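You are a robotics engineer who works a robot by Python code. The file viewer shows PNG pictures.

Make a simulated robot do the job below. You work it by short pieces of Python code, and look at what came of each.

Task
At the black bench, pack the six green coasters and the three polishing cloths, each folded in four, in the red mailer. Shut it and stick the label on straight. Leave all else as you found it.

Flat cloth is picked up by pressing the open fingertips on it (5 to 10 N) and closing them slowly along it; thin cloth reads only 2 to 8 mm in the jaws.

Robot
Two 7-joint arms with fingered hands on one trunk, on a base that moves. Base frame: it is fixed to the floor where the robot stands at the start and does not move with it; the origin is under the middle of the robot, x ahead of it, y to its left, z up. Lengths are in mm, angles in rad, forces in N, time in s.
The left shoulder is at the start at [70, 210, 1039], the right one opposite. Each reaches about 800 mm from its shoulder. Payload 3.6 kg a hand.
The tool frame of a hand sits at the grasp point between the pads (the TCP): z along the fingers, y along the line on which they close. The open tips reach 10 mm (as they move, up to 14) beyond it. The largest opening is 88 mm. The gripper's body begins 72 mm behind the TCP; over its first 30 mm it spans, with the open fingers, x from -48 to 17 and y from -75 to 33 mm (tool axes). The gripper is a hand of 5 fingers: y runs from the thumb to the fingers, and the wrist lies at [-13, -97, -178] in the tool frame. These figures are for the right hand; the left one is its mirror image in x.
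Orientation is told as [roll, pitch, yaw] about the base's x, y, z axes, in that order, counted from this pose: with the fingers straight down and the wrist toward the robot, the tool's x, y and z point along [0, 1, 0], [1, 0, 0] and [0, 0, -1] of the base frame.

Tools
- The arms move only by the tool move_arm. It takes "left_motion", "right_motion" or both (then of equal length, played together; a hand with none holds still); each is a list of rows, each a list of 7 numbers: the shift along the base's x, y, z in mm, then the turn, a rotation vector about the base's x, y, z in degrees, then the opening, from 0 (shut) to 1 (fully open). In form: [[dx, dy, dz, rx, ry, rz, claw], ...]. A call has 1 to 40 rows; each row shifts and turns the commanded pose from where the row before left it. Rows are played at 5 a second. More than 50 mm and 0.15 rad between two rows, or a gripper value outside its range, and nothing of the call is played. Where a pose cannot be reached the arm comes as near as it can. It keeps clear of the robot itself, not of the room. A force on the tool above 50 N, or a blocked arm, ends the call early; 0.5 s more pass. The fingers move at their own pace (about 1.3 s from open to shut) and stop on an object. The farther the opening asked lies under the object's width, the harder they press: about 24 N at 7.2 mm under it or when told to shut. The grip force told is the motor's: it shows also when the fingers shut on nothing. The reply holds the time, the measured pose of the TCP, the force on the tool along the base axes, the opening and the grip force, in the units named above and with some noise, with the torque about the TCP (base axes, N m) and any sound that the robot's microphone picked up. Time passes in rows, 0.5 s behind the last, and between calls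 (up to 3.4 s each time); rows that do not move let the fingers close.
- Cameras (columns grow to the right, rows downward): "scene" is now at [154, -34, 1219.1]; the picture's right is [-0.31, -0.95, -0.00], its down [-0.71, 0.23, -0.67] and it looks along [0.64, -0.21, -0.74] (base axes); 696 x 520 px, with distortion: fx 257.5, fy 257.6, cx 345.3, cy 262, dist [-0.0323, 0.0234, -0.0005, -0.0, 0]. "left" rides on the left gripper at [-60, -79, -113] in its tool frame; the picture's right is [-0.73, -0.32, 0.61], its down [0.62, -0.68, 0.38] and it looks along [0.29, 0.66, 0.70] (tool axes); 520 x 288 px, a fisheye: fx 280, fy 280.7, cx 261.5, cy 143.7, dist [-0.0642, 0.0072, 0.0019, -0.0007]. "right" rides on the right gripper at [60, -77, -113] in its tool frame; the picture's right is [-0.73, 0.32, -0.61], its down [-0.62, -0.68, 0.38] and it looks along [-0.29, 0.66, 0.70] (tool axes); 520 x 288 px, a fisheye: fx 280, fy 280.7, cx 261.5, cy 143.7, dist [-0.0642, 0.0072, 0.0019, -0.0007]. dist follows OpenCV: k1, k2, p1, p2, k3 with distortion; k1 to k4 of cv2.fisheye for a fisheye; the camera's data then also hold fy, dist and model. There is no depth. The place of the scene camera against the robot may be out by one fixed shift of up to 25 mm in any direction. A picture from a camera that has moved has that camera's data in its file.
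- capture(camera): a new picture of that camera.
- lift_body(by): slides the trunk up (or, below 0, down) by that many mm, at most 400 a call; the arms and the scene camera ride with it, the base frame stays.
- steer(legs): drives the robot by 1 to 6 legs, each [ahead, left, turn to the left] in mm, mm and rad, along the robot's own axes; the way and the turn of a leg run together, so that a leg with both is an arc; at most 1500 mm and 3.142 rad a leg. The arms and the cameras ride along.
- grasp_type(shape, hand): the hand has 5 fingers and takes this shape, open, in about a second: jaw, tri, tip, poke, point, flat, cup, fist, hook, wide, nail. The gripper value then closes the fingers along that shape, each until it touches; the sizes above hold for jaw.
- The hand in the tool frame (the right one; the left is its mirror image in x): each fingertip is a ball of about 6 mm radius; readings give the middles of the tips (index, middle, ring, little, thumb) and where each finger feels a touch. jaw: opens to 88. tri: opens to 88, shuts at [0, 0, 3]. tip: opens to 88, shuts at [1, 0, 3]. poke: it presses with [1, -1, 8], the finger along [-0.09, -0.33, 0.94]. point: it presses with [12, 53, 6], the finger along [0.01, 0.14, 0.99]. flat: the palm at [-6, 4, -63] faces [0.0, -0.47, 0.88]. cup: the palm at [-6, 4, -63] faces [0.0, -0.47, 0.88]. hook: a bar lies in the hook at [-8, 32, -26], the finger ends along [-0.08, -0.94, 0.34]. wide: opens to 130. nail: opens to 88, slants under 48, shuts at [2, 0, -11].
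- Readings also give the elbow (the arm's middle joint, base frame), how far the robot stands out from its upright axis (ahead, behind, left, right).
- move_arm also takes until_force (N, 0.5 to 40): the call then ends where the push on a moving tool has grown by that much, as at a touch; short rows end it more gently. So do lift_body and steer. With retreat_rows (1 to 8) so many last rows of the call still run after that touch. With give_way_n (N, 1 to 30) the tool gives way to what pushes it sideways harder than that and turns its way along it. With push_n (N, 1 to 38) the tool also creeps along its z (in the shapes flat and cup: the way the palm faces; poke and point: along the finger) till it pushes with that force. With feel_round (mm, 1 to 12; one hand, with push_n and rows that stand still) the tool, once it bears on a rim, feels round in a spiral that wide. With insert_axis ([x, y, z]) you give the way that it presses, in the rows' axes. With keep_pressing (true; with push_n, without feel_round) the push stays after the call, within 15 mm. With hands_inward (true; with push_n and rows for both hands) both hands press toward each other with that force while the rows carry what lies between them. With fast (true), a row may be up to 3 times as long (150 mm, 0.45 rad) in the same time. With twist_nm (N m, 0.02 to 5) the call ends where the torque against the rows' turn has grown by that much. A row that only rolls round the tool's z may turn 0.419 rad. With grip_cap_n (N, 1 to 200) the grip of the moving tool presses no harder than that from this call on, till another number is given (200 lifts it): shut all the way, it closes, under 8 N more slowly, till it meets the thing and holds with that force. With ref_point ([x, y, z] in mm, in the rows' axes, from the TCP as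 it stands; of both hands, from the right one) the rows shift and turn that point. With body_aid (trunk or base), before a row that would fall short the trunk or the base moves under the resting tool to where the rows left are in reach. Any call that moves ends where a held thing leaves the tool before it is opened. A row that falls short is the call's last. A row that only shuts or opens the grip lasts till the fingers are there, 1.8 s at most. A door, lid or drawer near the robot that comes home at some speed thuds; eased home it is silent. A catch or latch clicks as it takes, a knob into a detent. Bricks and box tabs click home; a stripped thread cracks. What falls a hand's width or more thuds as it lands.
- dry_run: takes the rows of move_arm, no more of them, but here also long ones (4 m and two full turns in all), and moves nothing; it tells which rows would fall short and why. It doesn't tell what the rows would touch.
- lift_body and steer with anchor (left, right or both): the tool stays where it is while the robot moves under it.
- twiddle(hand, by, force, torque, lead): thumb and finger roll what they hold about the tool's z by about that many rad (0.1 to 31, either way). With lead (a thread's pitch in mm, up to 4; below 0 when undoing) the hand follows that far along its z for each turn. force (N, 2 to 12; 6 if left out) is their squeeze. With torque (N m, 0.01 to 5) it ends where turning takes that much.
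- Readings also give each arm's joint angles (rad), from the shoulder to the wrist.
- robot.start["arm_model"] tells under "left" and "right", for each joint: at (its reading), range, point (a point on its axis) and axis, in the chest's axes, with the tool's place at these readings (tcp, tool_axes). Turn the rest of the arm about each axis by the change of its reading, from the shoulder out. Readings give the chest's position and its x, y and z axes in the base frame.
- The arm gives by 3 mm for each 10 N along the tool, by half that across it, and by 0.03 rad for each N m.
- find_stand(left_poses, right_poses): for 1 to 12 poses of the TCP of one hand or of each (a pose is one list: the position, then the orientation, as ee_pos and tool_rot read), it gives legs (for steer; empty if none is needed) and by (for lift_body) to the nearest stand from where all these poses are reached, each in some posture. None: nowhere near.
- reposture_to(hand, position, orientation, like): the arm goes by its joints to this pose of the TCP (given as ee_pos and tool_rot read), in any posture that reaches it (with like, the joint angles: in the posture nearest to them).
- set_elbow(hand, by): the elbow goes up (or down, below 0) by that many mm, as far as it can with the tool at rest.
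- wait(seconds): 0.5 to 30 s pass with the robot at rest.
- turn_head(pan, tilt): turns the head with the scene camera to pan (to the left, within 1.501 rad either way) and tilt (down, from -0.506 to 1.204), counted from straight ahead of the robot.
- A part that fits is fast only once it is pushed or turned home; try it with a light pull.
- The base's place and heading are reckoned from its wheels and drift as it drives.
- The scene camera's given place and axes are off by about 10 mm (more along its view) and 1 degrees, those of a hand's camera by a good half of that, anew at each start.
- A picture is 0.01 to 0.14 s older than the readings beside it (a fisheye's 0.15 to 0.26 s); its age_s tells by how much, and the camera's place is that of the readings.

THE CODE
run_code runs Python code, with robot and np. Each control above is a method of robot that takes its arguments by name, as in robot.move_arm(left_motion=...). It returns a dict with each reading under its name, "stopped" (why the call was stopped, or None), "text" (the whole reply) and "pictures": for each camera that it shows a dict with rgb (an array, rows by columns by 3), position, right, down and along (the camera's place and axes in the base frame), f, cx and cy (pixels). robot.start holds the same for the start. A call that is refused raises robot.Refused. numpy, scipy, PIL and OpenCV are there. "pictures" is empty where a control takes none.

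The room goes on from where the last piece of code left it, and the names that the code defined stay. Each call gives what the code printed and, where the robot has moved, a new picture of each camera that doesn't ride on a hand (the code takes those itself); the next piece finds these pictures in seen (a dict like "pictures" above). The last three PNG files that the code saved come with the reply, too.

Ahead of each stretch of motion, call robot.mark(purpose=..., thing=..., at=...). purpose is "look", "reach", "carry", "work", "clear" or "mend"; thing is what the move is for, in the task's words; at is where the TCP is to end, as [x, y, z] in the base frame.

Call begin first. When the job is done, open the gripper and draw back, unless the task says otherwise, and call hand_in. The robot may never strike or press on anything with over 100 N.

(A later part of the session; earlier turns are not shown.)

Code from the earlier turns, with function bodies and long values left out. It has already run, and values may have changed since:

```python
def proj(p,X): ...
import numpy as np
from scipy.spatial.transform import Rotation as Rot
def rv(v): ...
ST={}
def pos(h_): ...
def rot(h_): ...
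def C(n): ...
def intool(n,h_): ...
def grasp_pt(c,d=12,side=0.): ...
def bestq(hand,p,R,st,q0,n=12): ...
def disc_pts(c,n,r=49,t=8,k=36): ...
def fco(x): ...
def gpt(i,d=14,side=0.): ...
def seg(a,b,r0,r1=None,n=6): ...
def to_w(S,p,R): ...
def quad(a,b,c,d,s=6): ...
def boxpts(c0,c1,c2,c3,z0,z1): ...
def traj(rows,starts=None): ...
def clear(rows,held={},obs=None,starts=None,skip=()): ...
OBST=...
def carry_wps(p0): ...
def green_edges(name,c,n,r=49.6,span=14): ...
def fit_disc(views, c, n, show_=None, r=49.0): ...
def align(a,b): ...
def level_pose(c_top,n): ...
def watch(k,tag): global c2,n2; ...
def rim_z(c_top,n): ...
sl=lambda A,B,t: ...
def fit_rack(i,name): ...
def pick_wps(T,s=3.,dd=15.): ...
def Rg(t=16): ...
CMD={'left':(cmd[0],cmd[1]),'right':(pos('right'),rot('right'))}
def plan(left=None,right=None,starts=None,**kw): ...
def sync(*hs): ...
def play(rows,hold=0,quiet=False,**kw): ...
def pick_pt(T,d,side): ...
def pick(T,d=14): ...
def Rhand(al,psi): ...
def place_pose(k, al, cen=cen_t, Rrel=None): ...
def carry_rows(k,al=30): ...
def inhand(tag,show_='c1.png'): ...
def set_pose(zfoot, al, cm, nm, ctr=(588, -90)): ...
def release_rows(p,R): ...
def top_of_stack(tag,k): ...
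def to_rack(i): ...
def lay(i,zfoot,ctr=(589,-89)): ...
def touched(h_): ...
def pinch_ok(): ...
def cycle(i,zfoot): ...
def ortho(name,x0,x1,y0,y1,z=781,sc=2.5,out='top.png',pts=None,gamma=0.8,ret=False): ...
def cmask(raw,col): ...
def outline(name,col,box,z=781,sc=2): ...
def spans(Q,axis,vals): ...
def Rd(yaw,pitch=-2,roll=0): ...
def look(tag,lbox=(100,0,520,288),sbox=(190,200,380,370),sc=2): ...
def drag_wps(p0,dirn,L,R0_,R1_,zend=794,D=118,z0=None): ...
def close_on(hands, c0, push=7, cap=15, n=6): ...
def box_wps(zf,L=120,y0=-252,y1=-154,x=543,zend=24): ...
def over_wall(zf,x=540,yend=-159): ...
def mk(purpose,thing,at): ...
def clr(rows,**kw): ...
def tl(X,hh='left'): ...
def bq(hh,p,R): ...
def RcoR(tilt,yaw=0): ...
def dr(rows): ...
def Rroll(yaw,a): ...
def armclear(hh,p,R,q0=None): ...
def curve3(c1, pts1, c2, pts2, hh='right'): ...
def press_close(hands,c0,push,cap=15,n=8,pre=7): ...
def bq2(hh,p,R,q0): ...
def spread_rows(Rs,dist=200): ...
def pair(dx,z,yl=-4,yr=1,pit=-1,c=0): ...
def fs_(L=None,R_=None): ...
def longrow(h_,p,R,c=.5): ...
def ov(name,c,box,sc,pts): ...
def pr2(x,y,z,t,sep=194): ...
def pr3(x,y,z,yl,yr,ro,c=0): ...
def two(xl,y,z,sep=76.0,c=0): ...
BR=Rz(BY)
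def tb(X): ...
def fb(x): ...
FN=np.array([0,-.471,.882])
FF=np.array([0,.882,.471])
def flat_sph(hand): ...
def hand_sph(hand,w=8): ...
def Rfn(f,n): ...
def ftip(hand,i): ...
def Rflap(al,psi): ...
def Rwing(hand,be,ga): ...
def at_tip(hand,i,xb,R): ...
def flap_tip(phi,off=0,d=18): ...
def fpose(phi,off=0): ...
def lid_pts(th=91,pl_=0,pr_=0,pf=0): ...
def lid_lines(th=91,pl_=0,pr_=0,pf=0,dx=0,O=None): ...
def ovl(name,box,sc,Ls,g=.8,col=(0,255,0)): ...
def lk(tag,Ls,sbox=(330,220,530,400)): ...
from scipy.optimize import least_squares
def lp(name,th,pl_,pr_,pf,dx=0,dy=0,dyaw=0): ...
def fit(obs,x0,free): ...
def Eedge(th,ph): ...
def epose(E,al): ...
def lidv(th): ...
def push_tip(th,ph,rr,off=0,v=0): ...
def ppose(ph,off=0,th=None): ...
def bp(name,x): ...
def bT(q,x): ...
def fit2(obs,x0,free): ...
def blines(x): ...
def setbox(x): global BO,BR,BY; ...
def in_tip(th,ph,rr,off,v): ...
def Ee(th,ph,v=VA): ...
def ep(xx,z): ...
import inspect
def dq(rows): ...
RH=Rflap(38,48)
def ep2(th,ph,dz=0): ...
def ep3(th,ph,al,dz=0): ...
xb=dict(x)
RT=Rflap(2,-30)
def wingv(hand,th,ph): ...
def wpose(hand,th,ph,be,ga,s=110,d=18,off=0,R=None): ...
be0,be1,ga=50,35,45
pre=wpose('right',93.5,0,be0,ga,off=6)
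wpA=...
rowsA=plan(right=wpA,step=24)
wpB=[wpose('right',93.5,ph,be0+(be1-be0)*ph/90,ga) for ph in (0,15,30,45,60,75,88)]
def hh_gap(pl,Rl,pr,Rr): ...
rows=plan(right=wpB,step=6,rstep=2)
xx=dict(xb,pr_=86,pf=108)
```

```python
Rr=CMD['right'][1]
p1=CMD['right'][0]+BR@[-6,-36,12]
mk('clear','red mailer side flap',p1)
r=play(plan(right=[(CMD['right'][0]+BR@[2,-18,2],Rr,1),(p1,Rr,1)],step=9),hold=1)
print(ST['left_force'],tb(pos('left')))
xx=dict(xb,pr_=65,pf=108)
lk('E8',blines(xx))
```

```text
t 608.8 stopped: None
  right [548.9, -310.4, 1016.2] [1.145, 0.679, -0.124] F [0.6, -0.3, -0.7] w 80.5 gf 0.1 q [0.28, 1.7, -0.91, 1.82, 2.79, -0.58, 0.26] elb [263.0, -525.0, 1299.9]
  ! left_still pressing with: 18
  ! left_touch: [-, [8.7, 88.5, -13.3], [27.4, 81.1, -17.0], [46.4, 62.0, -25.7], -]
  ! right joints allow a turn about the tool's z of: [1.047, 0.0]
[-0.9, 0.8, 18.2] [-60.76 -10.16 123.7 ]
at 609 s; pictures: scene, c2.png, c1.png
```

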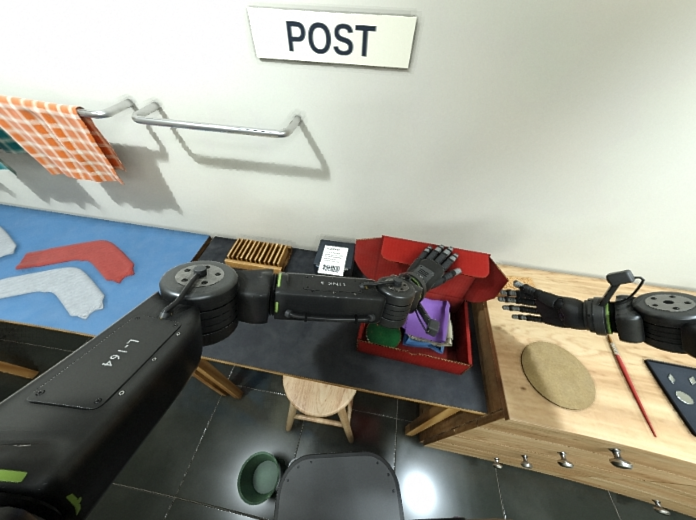

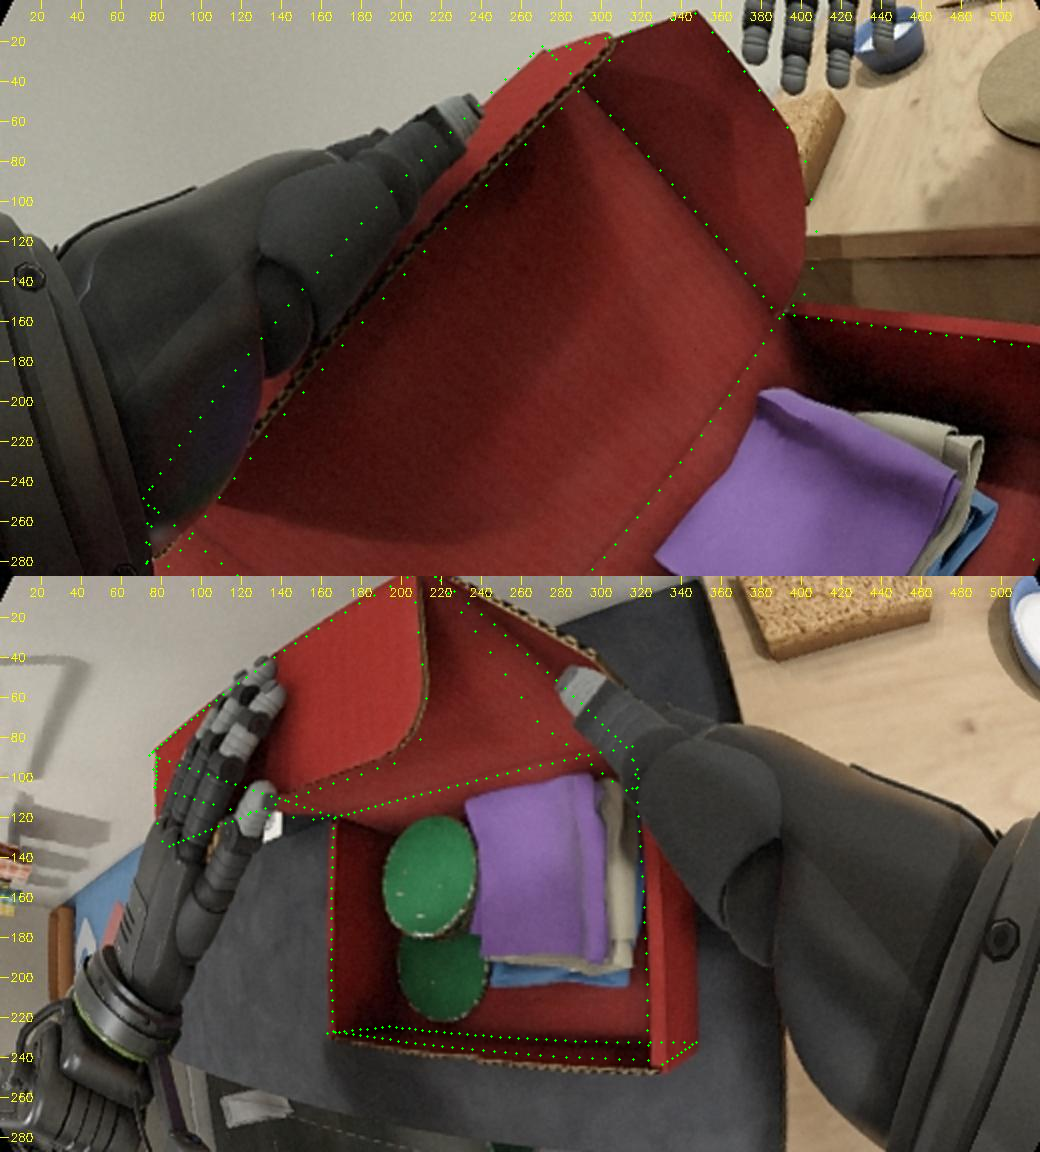

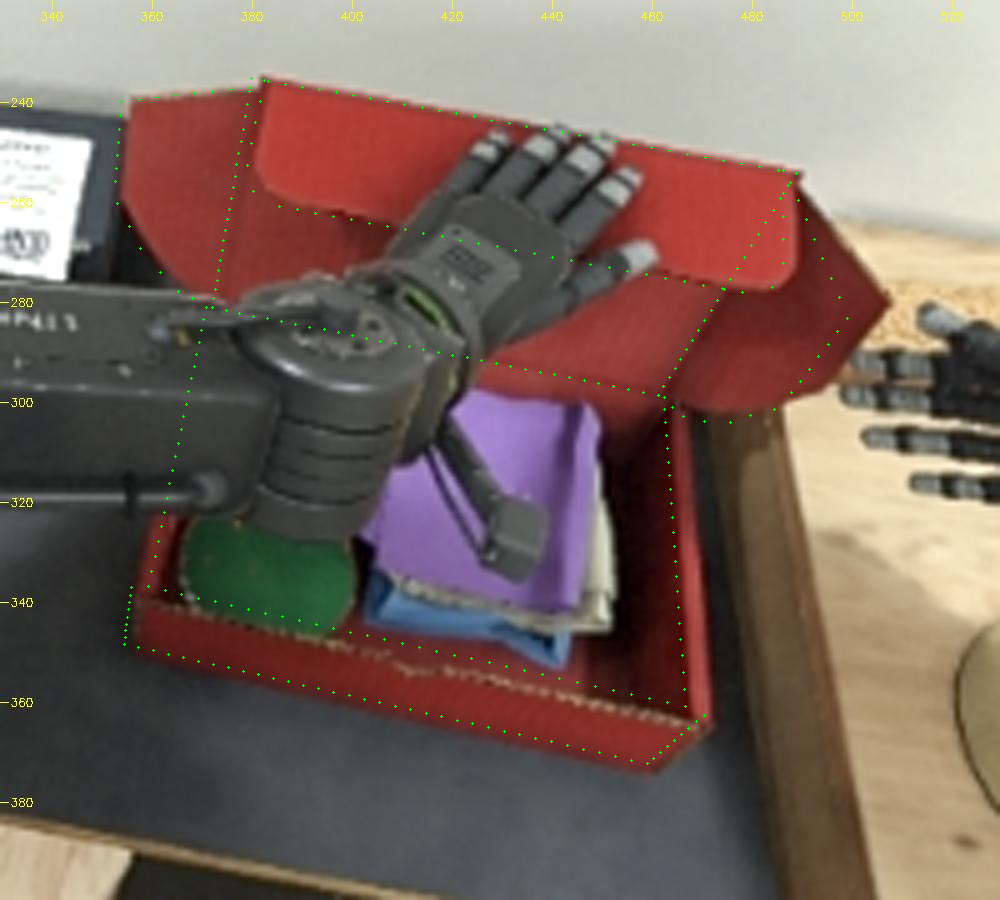

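```python
obs=[('sE8','HR',(463,300.5)),('sE8','TR',(490,254.3)),('sE8','TL',(382,234.8)),('sE8','wR',(507.5,279.5)),('sE8','fR',(487,276)),('sE8','fL',(383,257)),('sE8','wL',(356,240)),
('lE8','TR',(271,25)),('lE8','wR',(348.5,5)),('lE8','HR',(391,155)),('lE8','fR',(303,17)),('rE8','fR',(204,79)),('rE8','HL',(166,120)),('rE8','TL',(77,89))]
x=fit2(obs,dict(th=93,pf=108,pr_=57),['th','pr_','pl_','pf','dx','dy','dyaw']);xb=dict(x);setbox(xb)
ridge=178*lidv(xb['th'])[0]+[1.5,0,1.5];print(ridge)
print([tb(pos('left')+rot('left')@np.array(t)).round(0) for t in ST['left_touch'] if t])
def Rtop(al,psi,pf=0):
    R=Rflap(al,psi);ax=R@[1,0,0];return Rot.from_rotvec(np.radians(-pf)*ax*(-1)).as_matrix()@R
for psi in (25,35,45,55):
  for pf in (0,8):
    R=Rtop(3,psi,pf)
    c=ftip('right',1)-9*FF+6.2*FN
    for vv in (-72,-80,-88):
        p=fb(ridge+[0,vv,0])-R@c
        print(psi,pf,vv,round(hh_gap(pos('left'),rot('left'),p,R)),bq('right',p,R) if vv==-80 else '',[tb(p+R@ftip('right',i)).round(0).tolist() for i in range(5)] if vv==-80 else '')
```

```text
{'th': 93.9, 'pr_': 42.9, 'pl_': -0.3, 'pf': 103.3, 'dx': 1.0, 'dy': 0.6, 'dyaw': -0.1} [-0. -1. -0. -0. -2.  0. -0.  0. -2. -0. -2. -1. -1. -0.  1. -2. -1. -2. -0.  2.  1. -1.  0. -1.  1.  0. -2. -1.]
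box [ 682.2 -165.3  856. ] -5.6
[ 13.6    0.   179.09]
[array([  5., -38., 178.]), array([  7., -18., 177.]), array([ -2.,   9., 176.])]
25 0 -72 -1  
25 0 -80 5 (0.39, [0.01, 1.38, -0.52, 2.12, 0.0, -0.49, 1.34]) [[6.0, -63.0, 186.0], [22.0, -76.0, 185.0], [23.0, -96.0, 187.0], [12.0, -122.0, 186.0], [-39.0, -58.0, 189.0]]
25 0 -88 11  
25 8 -72 2  
25 8 -80 9 (0.37, [0.04, 1.38, -0.43, 2.15, 0.45, -0.6, 0.96]) [[7.0, -62.0, 186.0], [23.0, -76.0, 184.0], [24.0, -96.0, 187.0], [13.0, -122.0, 189.0], [-37.0, -57.0, 194.0]]
25 8 -88 14  
35 0 -72 4  
35 0 -80 10 (0.5, [0.07, 1.45, -0.58, 2.01, 0.1, -0.2, 1.24]) [[3.0, -64.0, 186.0], [21.0, -75.0, 185.0], [26.0, -94.0, 187.0], [19.0, -122.0, 186.0], [-42.0, -67.0, 189.0]]
35 0 -88 16  
35 8 -72 5  
35 8 -80 10 (0.47, [-0.18, 1.29, -0.12, 2.04, 0.97, -0.49, 0.3]) [[4.0, -64.0, 186.0], [22.0, -74.0, 184.0], [27.0, -94.0, 187.0], [20.0, -121.0, 188.0], [-40.0, -66.0, 195.0]]
35 8 -88 16  
45 0 -72 5  
45 0 -80 10 (0.64, [1.22, 1.49, -1.79, 1.87, 0.36, 0.1, 1.0]) [[0.0, -67.0, 186.0], [20.0, -74.0, 185.0], [28.0, -92.0, 187.0], [26.0, -120.0, 185.0], [-43.0, -77.0, 189.0]]
45 0 -88 17  
45 8 -72 5  
45 8 -80 10 (0.61, [0.72, 1.5, -1.16, 1.9, 1.75, -0.24, -0.39]) [[1.0, -66.0, 186.0], [21.0, -73.0, 184.0], [29.0, -91.0, 187.0], [27.0, -120.0, 188.0], [-42.0, -76.0, 195.0]]
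45 8 -88 16  
55 0 -72 5  
55 0 -80 11 (0.66, [1.34, 1.44, -1.9, 1.71, -0.0, 0.37, 1.31]) [[-2.0, -69.0, 186.0], [19.0, -73.0, 185.0], [30.0, -89.0, 187.0], [33.0, -118.0, 185.0], [-43.0, -87.0, 189.0]]
55 0 -88 18  
55 8 -72 5  
55 8 -80 11 (0.77, [0.11, 1.33, -0.37, 1.75, 2.02, -0.58, -0.86]) [[-1.0, -68.0, 186.0], [19.0, -72.0, 184.0], [31.0, -88.0, 187.0], [34.0, -117.0, 188.0], [-42.0, -86.0, 195.0]]
55 8 -88 18
at 609 s; pictures: none, as the robot has not moved
```

```python
print(ST['left_fingertips'])
RTr=Rtop(-1,50,5);cT=ftip('right',1)-14*FF+6.2*FN
pTr=fb(ridge+[0,-86,0])-RTr@cT
print(round(hh_gap(pos('left'),rot('left'),pTr,RTr)),[tb(pTr+RTr@ftip('right',i)).round(0).tolist() for i in range(5)])
R0=CMD['right'][1];p0=CMD['right'][0]
tip0=p0+R0@cT;tip1=pTr+RTr@cT
def viatip(t,R,c=cT): return (t-R@c,R,1)
wp=[viatip(tip0+BR@[4,-12,72],sl(R0,RTr,.35)),viatip(tip1+BR@[-18,-72,26],sl(R0,RTr,.8)),viatip(tip1+BR@[0,-8,14],RTr),viatip(tip1+[0,0,5],RTr)]
rowsA=plan(right=wp,step=20);dr(rowsA);clr(rowsA)
print([round(hh_gap(pos('left'),rot('left'),w[0],w[1])) for w in wp])
```

```text
[[-9.9, 81.5, -20.3], [9.1, 89.1, -15.8], [27.2, 82.3, -20.1], [46.0, 64.0, -30.0], [-33.7, 48.1, -39.3]]
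13 [[2.0, -70.0, 185.0], [23.0, -75.0, 184.0], [32.0, -92.0, 188.0], [33.0, -121.0, 188.0], [-40.0, -84.0, 188.0]]
17 every row is in reach
   near ('right', 'lid') -6 mm at row 11 [635.0, -334.0, 974.0]
   near ('left', 'right') 22 mm at row 17 [680.0, -238.0, 978.0]
{'r:lid': (-6, 11), 'l:right': (22, 17)}
[99, 79, 24, 13]
at 609 s; pictures: scene
```

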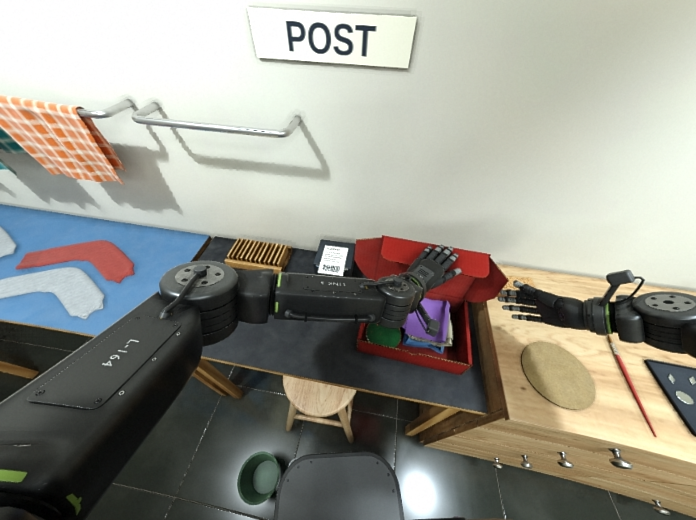

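```python
def fclr(rows,keys=('lid','box')):
    out={}
    st_={h:[CMD[h][0].copy(),CMD[h][1].copy()] for h in ('left','right')}
    N=len(next(iter(rows.values())));L=[]
    for i in range(N):
        rec=[]
        for k,v in rows.items():
            h=k[:-7];st_[h][0]=st_[h][0]+np.array(v[i][:3]);st_[h][1]=rv(v[i][3:6])@st_[h][1]
            S=flat_sph(h);W=st_[h][0]+S[:,:3]@st_[h][1].T
            rec+=[round(float((OBST[o].query(W)[0]-S[:,3]).min())) for o in keys]
        rec+=[round(hh_gap(*st_['left'],*st_['right']))];L.append(rec)
    print(np.array(L).T)
fclr(rowsA);print(list(OBST), ST['right_shape'], ST['left_shape'])
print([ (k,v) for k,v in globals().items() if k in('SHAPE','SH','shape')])
```

```text
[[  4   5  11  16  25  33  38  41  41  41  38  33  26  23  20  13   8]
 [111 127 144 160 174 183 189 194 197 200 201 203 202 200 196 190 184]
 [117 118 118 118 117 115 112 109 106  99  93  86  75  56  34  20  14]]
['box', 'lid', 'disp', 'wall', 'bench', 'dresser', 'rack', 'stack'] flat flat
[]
at 609 s; pictures: none, as the robot has not moved
```

```python
mk('reach','red mailer lid',pTr)
r=play(rowsA,quiet=True)
if not r['stopped']:
    mk('work','red mailer lid',pTr)
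    r=play({'right_motion':[[0,0,0,0,0,0,1]]*8},push_n=22,keep_pressing=True)
print(ST['left_force'],[tb(pos('right')+rot('right')@np.array(t)).round(0) for t in ST['right_touch'] if t],[tb(pos('right')+rot('right')@np.array(t)).round(0).tolist() for t in ST['right_fingertips']])
lk('E9',blines(xb))
```

```text
t 615.0 stopped: None
  right [637.4, -290.8, 970.8] [-0.028, -0.433, 0.799] F [-0.3, -3.1, 14.1] w 0.0 gf 0.0 q [0.71, 1.45, -1.25, 1.76, 2.92, -0.22, -1.71] elb [298.0, -513.0, 1238.0]
  ! left_mean force: [-0.56, 0.2, 15.97]
  ! left_still pressing with: 18
  ! left_touch: [-, [10.2, 86.9, -10.7], [27.7, 80.2, -15.1], -, -]
  ! right_mean force: [-0.84, -2.74, 7.53]
  ! right_still pressing with: 22
  ! right_touch: [[9.1, 83.2, -20.9], [-8.9, 78.9, -25.0], -, -, -]
  ! right joints allow a turn about the tool's z of: [0.349, -2.618]
[-1.4, 0.5, 13.4] [array([ 39., -81., 111.]), array([ 41., -94.,  98.])] [[41.0, -83.0, 113.0], [45.0, -83.0, 92.0], [43.0, -97.0, 79.0], [39.0, -125.0, 71.0], [25.0, -105.0, 150.0]]
at 617 s; pictures: scene, c2.png, c1.png
```

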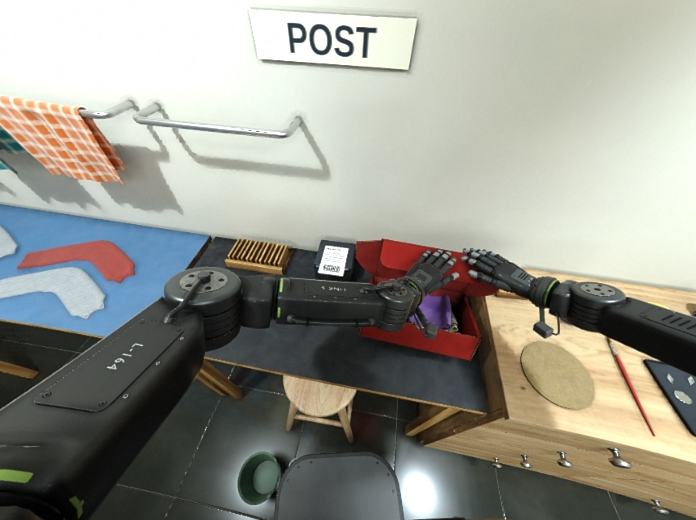

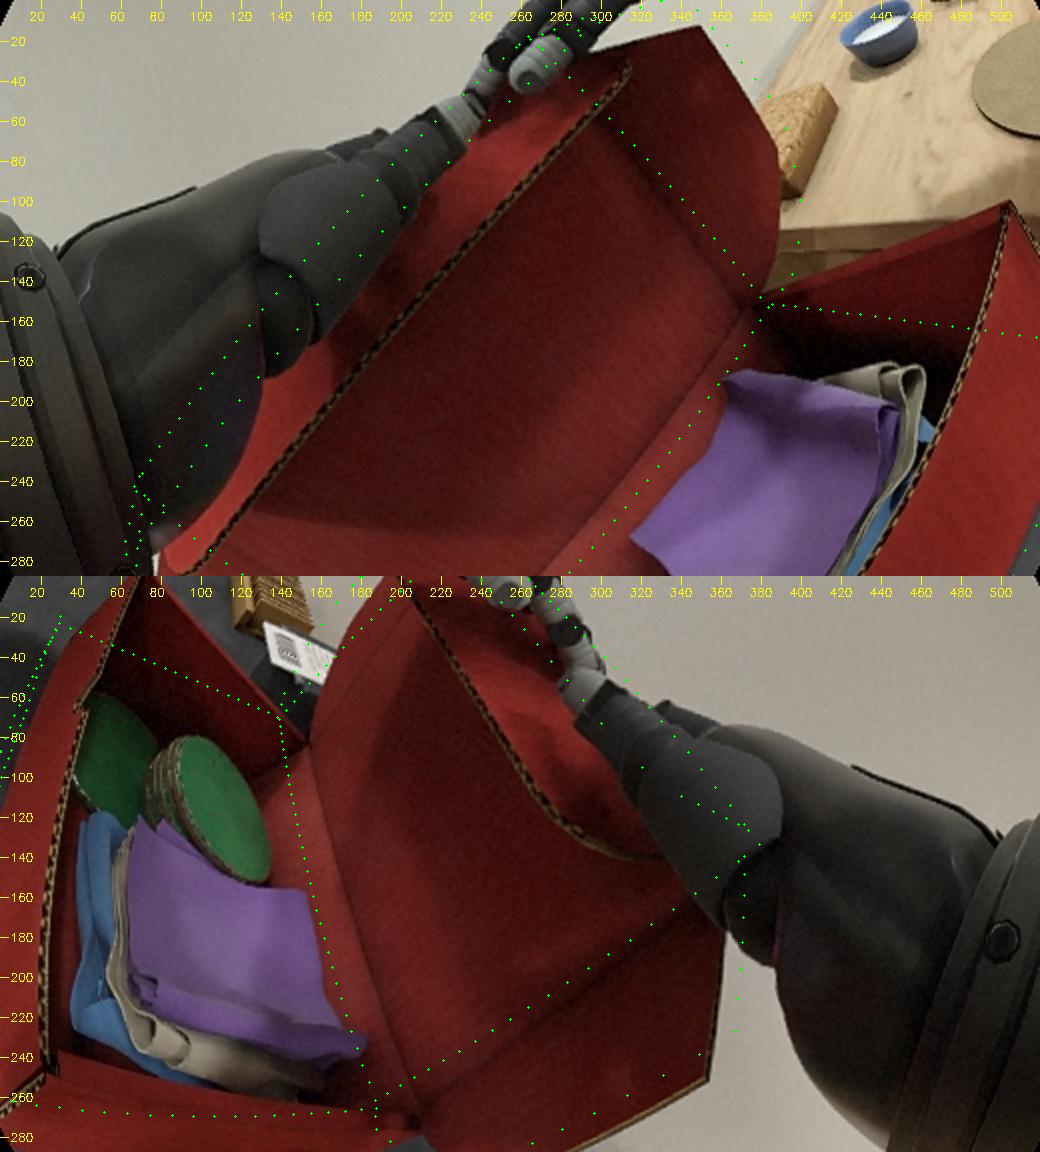

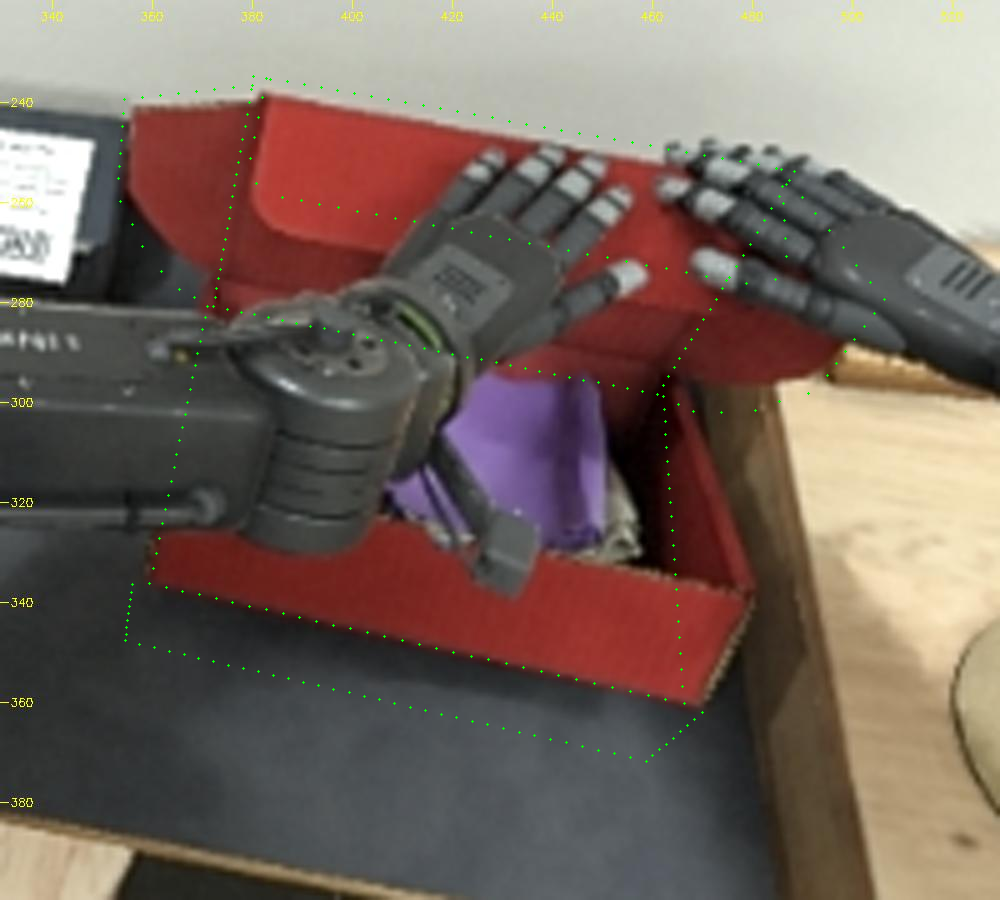

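```python
R0=np.array([[0,1,0],[1,0,0],[0,0,-1.]])
print(np.degrees(Rot.from_matrix(rot('right')@RTr.T).as_rotvec()),np.degrees(Rot.from_matrix(rot('left')@RT.T).as_rotvec()))
sync('left');sync('right')
for h in('left','right'):
    print(h,tb(pos(h)),[tb(pos(h)+rot(h)@np.array(t)).round(0) for t in ST[h+'_touch'] if t],[tb(pos(h)+rot(h)@np.array(t)).round(0).tolist() for t in ST[h+'_fingertips']])
obs=[('sE9','TL',(382.5,238)),('sE9','wL',(356.5,241)),('sE9','NR',(480.5,338.5)),('sE9','bNR',(470,361)),('sE9','bNL',(359,336)),('sE9','HR',(464,292)),('sE9','fL',(384,263)),
('lE9','wR',(349.5,13)),('lE9','HR',(378,148)),('lE9','NR',(505,101)),('lE9','fR',(313,33)),('rE9','HL',(154,85)),('rE9','HR',(208,271)),('rE9','wR',(353,252)),('rE9','fR',(292,135))]
x=fit2(obs,dict(th=70,pf=108,pr_=45,pit=20,dz=60),['th','pr_','pf','dx','dy','dz','dyaw','pit'])
print(tb(bp('HR',x)),tb(bp('HL',x)),tb(bp('TR',x)),tb(bp('TL',x)),tb(bp(np.array([2,0,-76.]),x)))
```

```text
[ 0.26 -1.25  0.69] [-0.55 -1.63 -0.13]
left [-63.13 -10.42 119.3 ] [array([  4., -37., 169.]), array([  6., -18., 170.])] [[-14.0, -49.0, 177.0], [2.0, -37.0, 173.0], [4.0, -17.0, 173.0], [-3.0, 9.0, 176.0], [-59.0, -51.0, 177.0]]
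right [ -32.49 -129.21  114.8 ] [array([  2., -71., 168.]), array([ 12., -87., 171.])] [[1.0, -72.0, 171.0], [21.0, -77.0, 171.0], [29.0, -94.0, 169.0], [30.0, -123.0, 170.0], [-43.0, -86.0, 171.0]]
{'th': 66.0, 'pr_': 40.8, 'pf': 110.3, 'dx': 11.3, 'dy': -3.1, 'dz': 58.2, 'dyaw': -0.5, 'pit': 19.8} [-1. -1.  1. -1. -1.  1. -1.  0. -1. -1. -1.  2. -2. -2.  1. -5. -3.  3. -3.  0.  5. -1. -2. -2. -1. -0. -0.  0.  2.  1.]
[  25.25 -136.29   -7.24] [ 27.55 126.7   -7.24] [  12.23 -134.68  170.28] [ 14.5  125.31 170.28] [  2.56  -4.59 -79.43]
at 617 s; pictures: none, as the robot has not moved
```

```python
mk('mend','red mailer',pos('right')+BR@[8,0,8])
d=BR@np.array([1.0,0,1.35])
r=play({'left_motion':[[*d,0,0,0,1]]*8,'right_motion':[[*d,0,0,0,1]]*8},hold=2)
def rep():
    for h in('left','right'):
        print(h,tb(pos(h)).round(1),(np.array(ST[h+'_force'])@BR).round(1),[tb(pos(h)+rot(h)@np.array(t)).round(0).tolist() for t in (ST.get(h+'_touch') or []) if t],'tips',[tb(pos(h)+rot(h)@np.array(t)).round(0).tolist() for t in ST[h+'_fingertips']])
rep();lk('F1',blines(xb))
```

```text
left is off its command by [  1.04   0.37 -14.5 ]
   right is off its command by [ -0.86  -0.43 -10.2 ]
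t 620.7 stopped: None
  left [627.4, -170.0, 971.6] [-0.021, -0.461, -0.602] F [-0.9, 0.2, 2.7] w 0.0 gf 0.1 q [1.18, -0.01, -1.75, 1.44, 0.09, -0.72, 1.38] elb [408.0, 208.0, 1160.0]
  right [644.5, -292.0, 971.4] [0.005, -0.422, 0.77] F [-1.0, -3.0, 5.6] w 0.0 gf 0.1 q [0.53, 1.43, -1.03, 1.74, 2.67, -0.24, -1.45] elb [296.0, -512.0, 1229.0]
  ! left_mean force: [-1.02, 0.67, 1.61]
  ! left_touch: [[-10.7, 79.5, -16.2], [9.5, 88.2, -12.6], [27.7, 80.9, -17.1], -, -]
  ! right_mean force: [-0.9, -1.66, 5.02]
  ! right_touch: [[8.9, 81.3, -18.8], -, -, -, [34.8, 45.7, -32.8]]
  ! left joints allow a turn about the tool's z of: [1.745, -0.873]
  ! right joints allow a turn about the tool's z of: [0.175, -2.618]
left [-54.1  -9.9 115.6] [-0.9  0.1  2.7] [[-3.0, -50.0, 166.0], [15.0, -37.0, 166.0], [16.0, -17.0, 166.0]] tips [[-3.0, -49.0, 171.0], [14.0, -37.0, 171.0], [16.0, -18.0, 171.0], [8.0, 9.0, 170.0], [-48.0, -51.0, 173.0]]
right [ -25.3 -129.7  115.4] [-0.7 -3.1  5.6] [[11.0, -73.0, 166.0], [-33.0, -86.0, 164.0]] tips [[10.0, -74.0, 169.0], [30.0, -79.0, 167.0], [39.0, -96.0, 168.0], [39.0, -125.0, 169.0], [-35.0, -86.0, 170.0]]
at 621 s; pictures: scene, c2.png, c1.png
```

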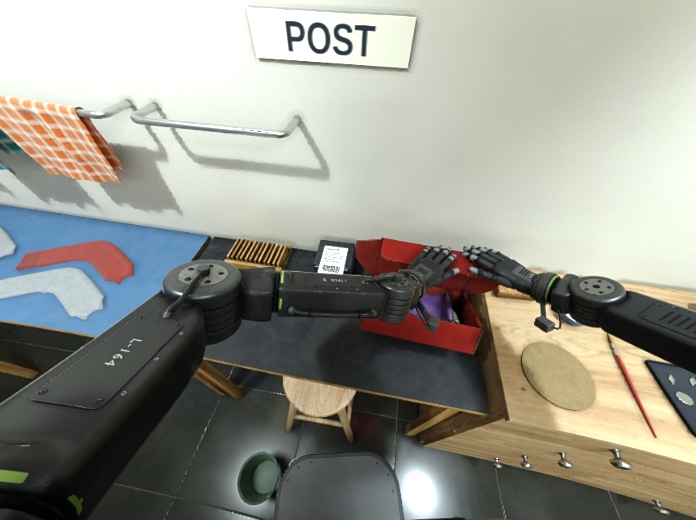

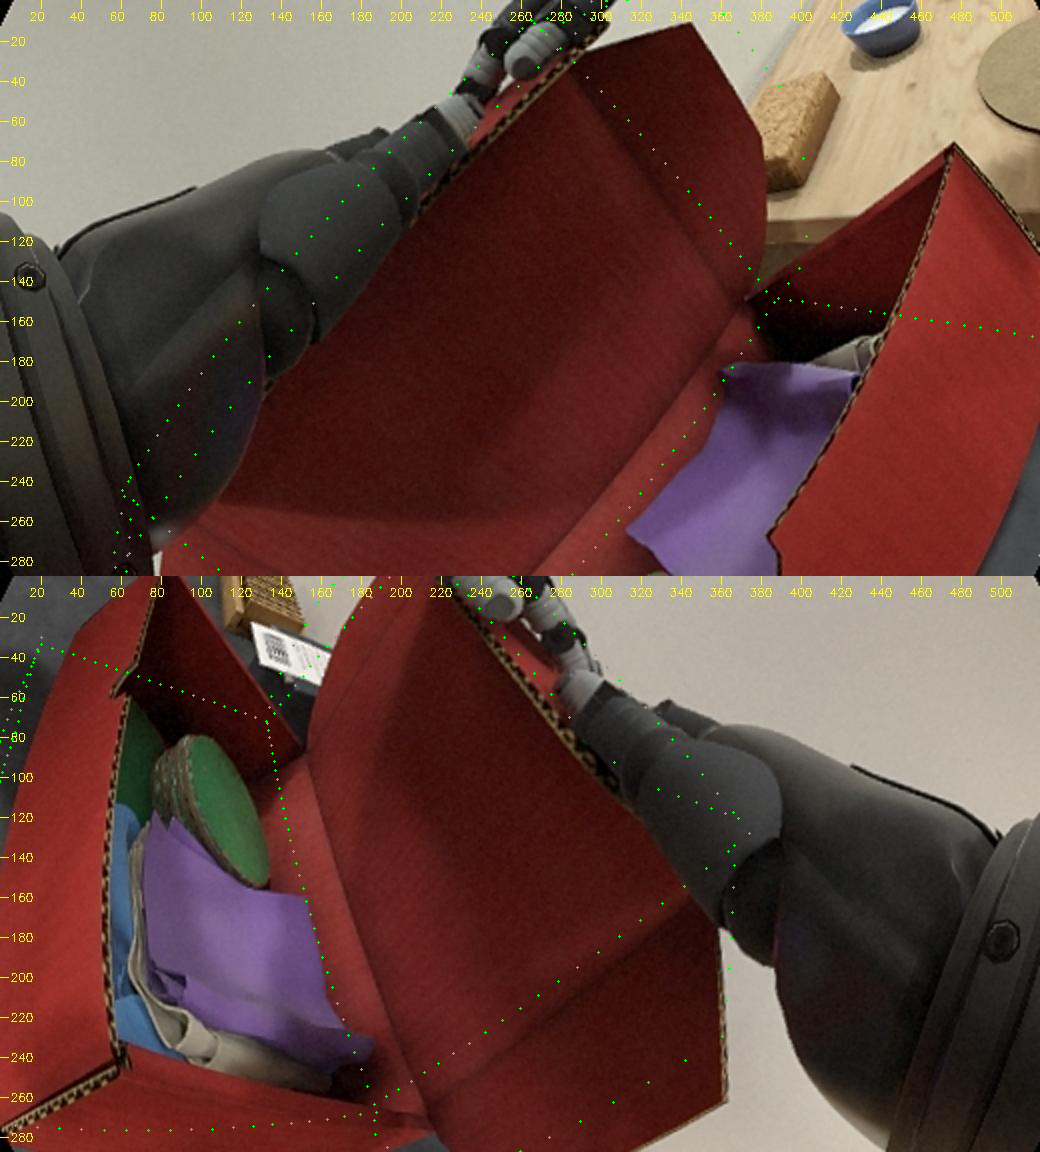

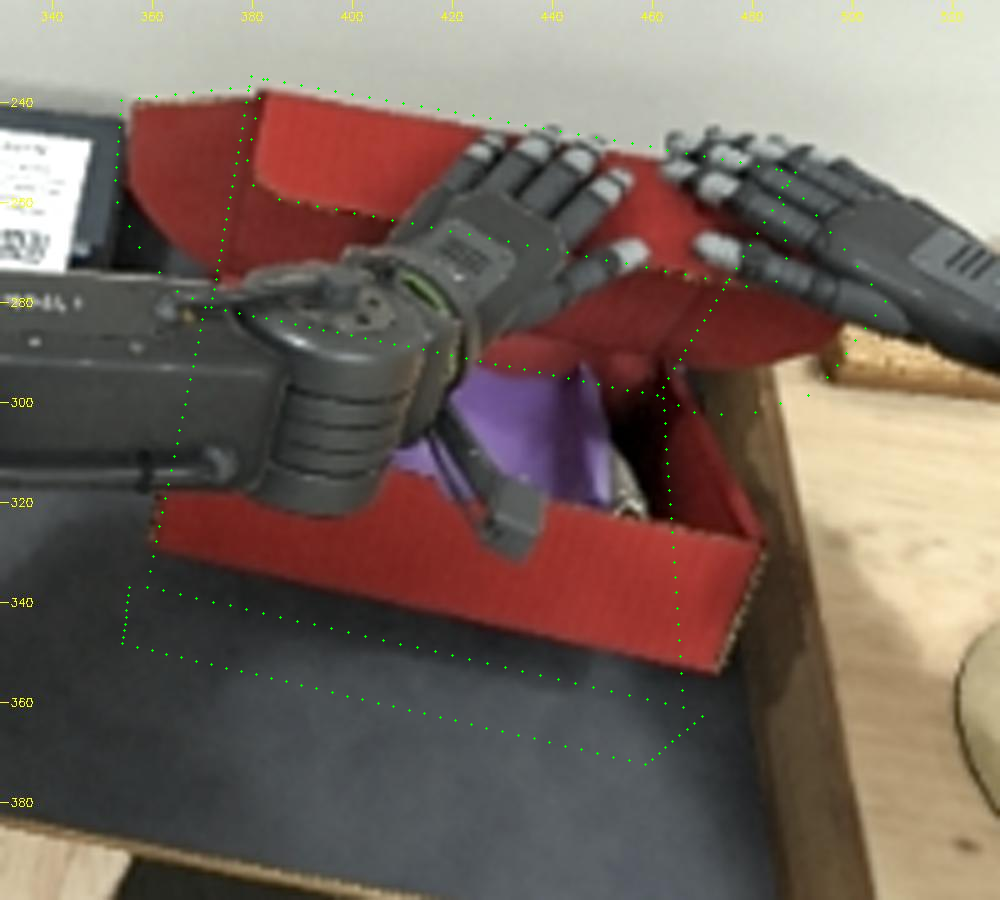

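```python
sync('left');sync('right')
mk('mend','red mailer',pos('right')+BR@[3,0,15])
d=BR@np.array([.3,0,1.5])
r=play({'left_motion':[[*d,0,0,0,1]]*10,'right_motion':[[*d,0,0,0,1]]*10},hold=2,quiet=True)
rep();lk('F2',blines(xb))
```

```text
left [-50.9  -9.1 130.2] [-0.6  0.8  0.4] [[17.0, -36.0, 177.0]] tips [[0.0, -48.0, 186.0], [17.0, -36.0, 183.0], [19.0, -16.0, 184.0], [11.0, 10.0, 185.0], [-44.0, -50.0, 187.0]]
right [ -22.3 -129.3  130.3] [-1.  -1.7  5.5] [[13.0, -74.0, 179.0], [-38.0, -104.0, 180.0]] tips [[12.0, -73.0, 181.0], [33.0, -79.0, 181.0], [42.0, -96.0, 183.0], [42.0, -125.0, 184.0], [-30.0, -88.0, 187.0]]
at 624 s; pictures: scene, c2.png, c1.png
```

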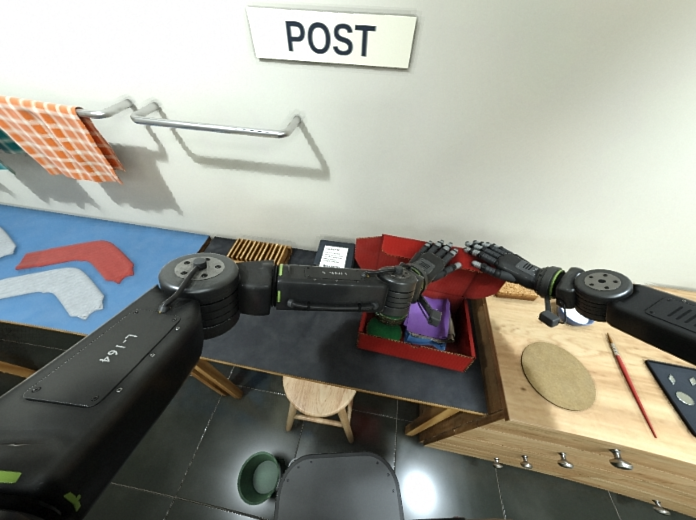

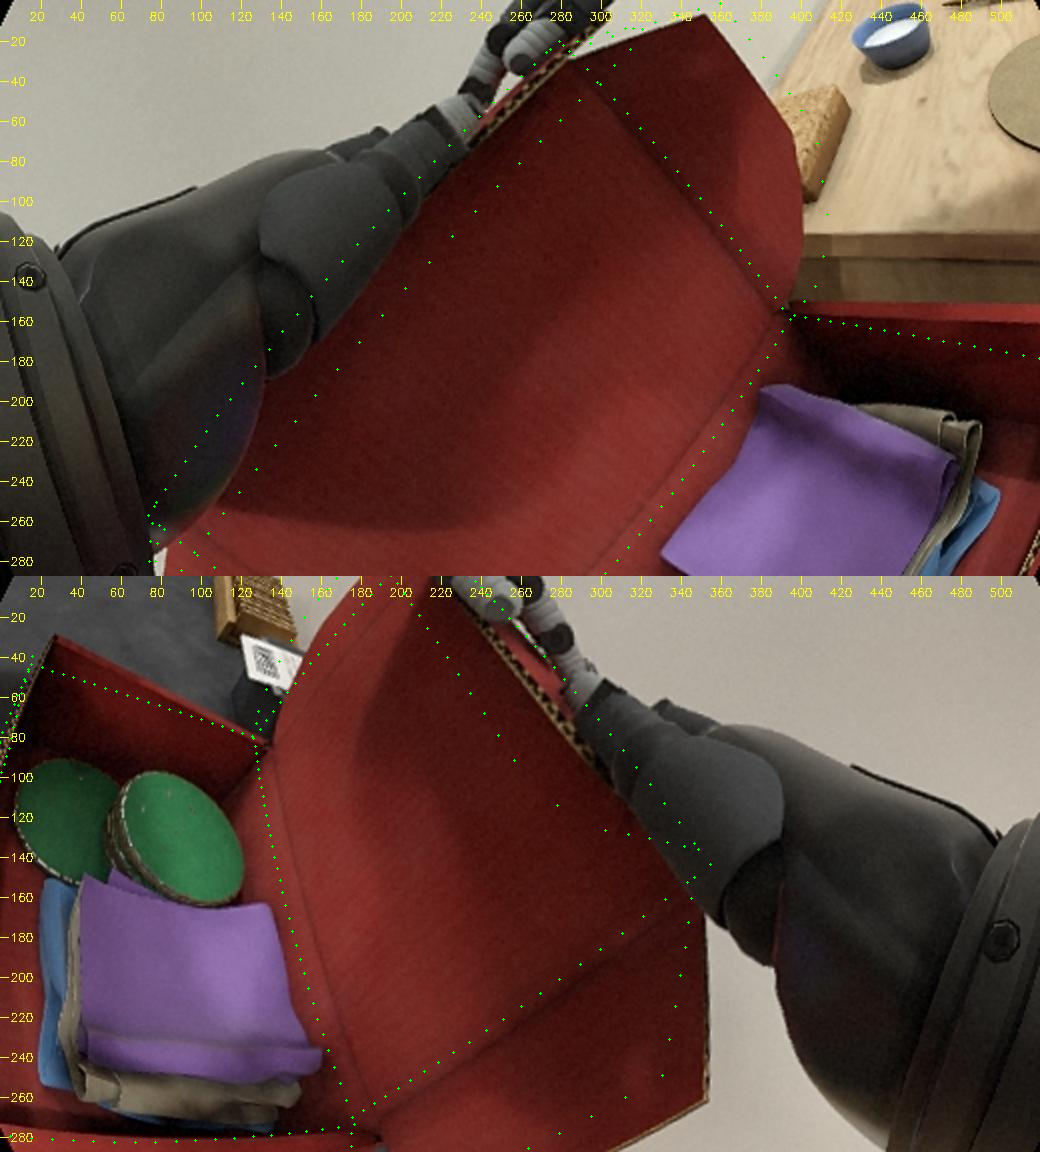

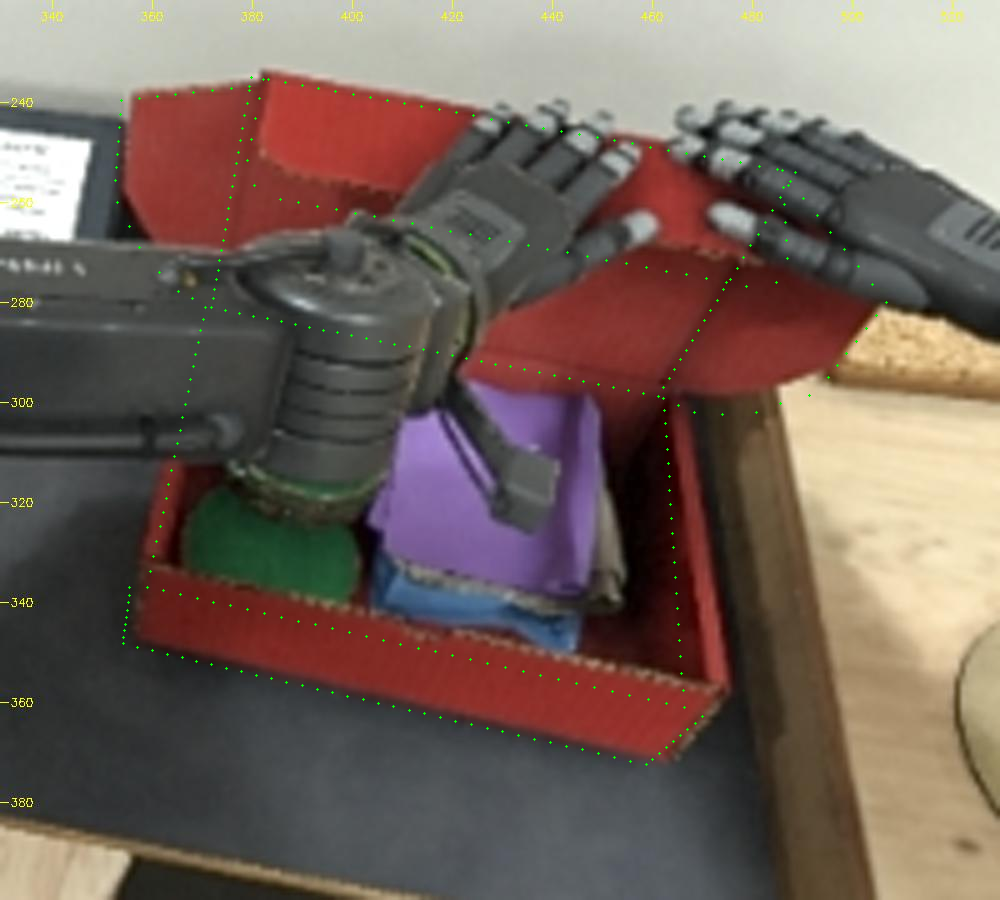

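```python
ob=[('sE8',(1,-1,1),(472.3,365)),('sE8',(1,1,1),(357,339.5)),('sE8',(1,-1,0),(461,374)),('sE8',(1,1,0),(356.5,349.5)),('rE8',(1,-1,1),(333,248)),('rE8',(1,1,1),(163,230)),('rE7',(1,-1,1),(361,256.5)),('rE7',(1,1,1),(170,237.5)),('rE7',(1,-1,0),(372,241)),('rE8',(1,-1,0),(348,237)),('rE4',(1,-1,0),(340,242.5)),('rE4',(1,1,0),(200,33))]
def rs(v):
    return np.concatenate([np.ravel(proj(C(n),fb([v[0]+v[4]*k[1],v[3]+k[1]*v[1],v[2] if k[2] else -76])))[:2]-uv for n,k,uv in ob])
s=least_squares(rs,[-180,140,0,0,0],loss='soft_l1');print(s.x.round(1),s.fun.round(0))
obs=[('sF2','TL',(382,233.5)),('sF2','wL',(356.3,238)),('sF2',np.array([s.x[0],-140,0]),(475.5,357.5)),('sF2',np.array([s.x[0],140,0]),(358,332)),('sF2',np.array([s.x[0],-140,-76]),(463,372)),('sF2',np.array([s.x[0],140,-76]),(357.5,347)),('sF2','HR',(463,298.5)),('sF2','fL',(383,251)),
('lF2','wR',(351,7)),('lF2','HR',(390,154)),('rF2','HL',(133,85)),('rF2','HR',(185,281)),('rF2','wR',(353,262)),('rF2',np.array([s.x[0],140,0]),(27,29))]
x=fit2(obs,dict(th=88,pf=90,pr_=45,pit=5,dz=15),['th','pr_','pf','dx','dy','dz','dyaw','pit'])
print(tb(bp('HR',x)),tb(bp('HL',x)),tb(bp('TR',x)),tb(bp('TL',x)),tb(bp(np.array([2,0,-76.]),x)),tb(bp(np.array([s.x[0],70,0.]),x)))
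```

```text
[-183.1  139.2    1.5   -2.8    0.8] [-0. -1.  0. -2. -1.  0. -1. -0. -1. -0.  1. -1. -1.  0.  0. -0.  0.  1.  1. -2.  0.  5. -1.  0.]
{'th': 88.3, 'pr_': 33.2, 'pf': 97.3, 'dx': 2.0, 'dy': -3.4, 'dz': 20.3, 'dyaw': -0.2, 'pit': 7.4} [-0. -1.  1. -1. -0. -0.  0. -1.  1. -1. -1. -1.  1. -1.  1.  0. -0. -1.  3.  1. -1.  0.  1. -3. -0.  0. -1.  0.]
[   9.85 -135.41   -3.34] [ 10.61 127.59  -3.34] [  27.45 -133.96  173.79] [ 28.19 126.04 173.79] [  2.48  -3.89 -78.97] [-171.18   66.61   20.11]
at 624 s; pictures: none, as the robot has not moved
```

```python
xq=dict(x);setbox(dict(xb,dx=0.5,dy=-3.4,dyaw=-0.1,th=96,pf=97,pr_=40))
xb.update(th=96,pf=97,pr_=40,dx=0,dy=0,dyaw=0)
sync('left');sync('right')
RHl=Rflap(33,-35);cHl=ftip('left',1)-32*FF+7*FN
pHl=fb([-180,72,0])-RHl@cHl
print([tb(pHl+RHl@ftip('left',i)).round(0).tolist() for i in range(5)],bq('left',pHl,RHl))
Rl0=CMD['left'][1];t0=CMD['left'][0]+Rl0@cHl
wp=[viatip(t0+BR@[-25,22,14],Rl0,cHl),viatip(fb([-125,50,150]),sl(Rl0,RHl,.5),cHl),viatip(fb([-172,72,36]),RHl,cHl)]
rowsA=plan(left=wp,step=24);dr(rowsA);fclr(rowsA);clr(rowsA)
```

```text
box [ 682.4 -169.1  856. ] -5.7
[[-169.0, 43.0, 2.0], [-154.0, 54.0, -8.0], [-149.0, 73.0, -9.0], [-156.0, 101.0, -7.0], [-206.0, 46.0, 27.0]] (0.72, [0.83, 0.4, -1.67, 1.76, 0.53, -0.69, 0.94])
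13 every row is in reach
[[  7  15  11   4   6  27  46  64  86 112 131 136 138]
 [184 191 189 185 180 169 154 137 115  89  63  45  36]
 [ 27  47  58  72  89 107 124 139 156 175 197 213 222]]
   near ('left', 'lid') 1 mm at row 5 [637.0, -132.0, 1038.0]
   near ('left', 'right') 21 mm at row 1 [674.0, -209.0, 1044.0]
{'l:box': (36, 13), 'l:lid': (1, 5), 'l:right': (21, 1)}
at 624 s; pictures: scene
```

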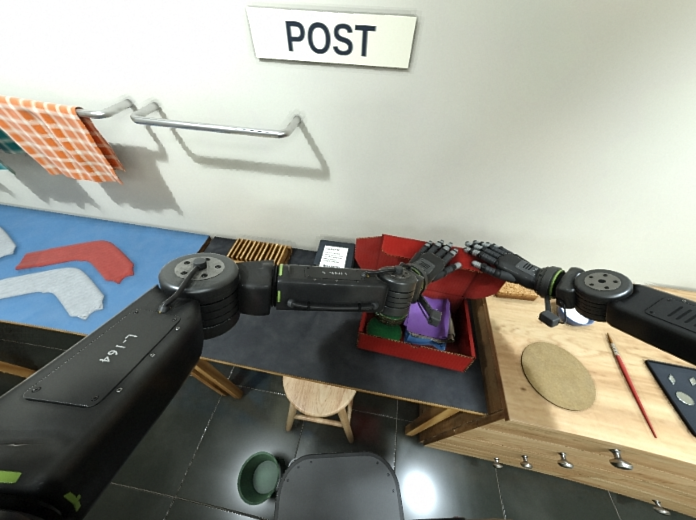

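```python
wp=[viatip(t0+BR@[-45,22,22],Rl0,cHl),viatip(fb([-145,50,165]),sl(Rl0,RHl,.45),cHl),viatip(fb([-172,72,36]),RHl,cHl)]
rowsA=plan(left=wp,step=24);fclr(rowsA)
if dr(rowsA):
    mk('mend','red mailer',pHl)
    r=play(rowsA,quiet=True)
    if not r['stopped']:
        r=play(plan(left=[viatip(fb([-178,72,6]),RHl,cHl),viatip(fb([-180,72,-14]),RHl,cHl)],step=3,ease=False),until_force=9,quiet=True);print(r['stopped'])
rep();lk('F3',blines(xb))
```

```text
[[  7  18  24  19  23  36  51  63  75  91 114 136 137 138]
 [184 193 197 199 200 191 179 166 147 122  94  65  46  36]
 [ 26  41  54  68  86 106 123 136 147 162 178 198 214 222]]
14 every row is in reach
None
left [-238.    87.4  -34.7] [ 1.6 -0.9  2. ] [[-184.0, 55.0, -1.0], [-182.0, 77.0, -1.0]] tips [[-169.0, 44.0, -11.0], [-154.0, 55.0, -22.0], [-151.0, 74.0, -23.0], [-156.0, 101.0, -20.0], [-207.0, 46.0, 13.0]]
right [ -22.8 -125.7  129.7] [-0.7 -0.1  4.1] [[13.0, -69.0, 179.0], [-30.0, -85.0, 179.0]] tips [[11.0, -69.0, 184.0], [32.0, -75.0, 180.0], [41.0, -92.0, 182.0], [41.0, -121.0, 183.0], [-30.0, -83.0, 185.0]]
at 631 s; pictures: scene, c2.png, c1.png
```

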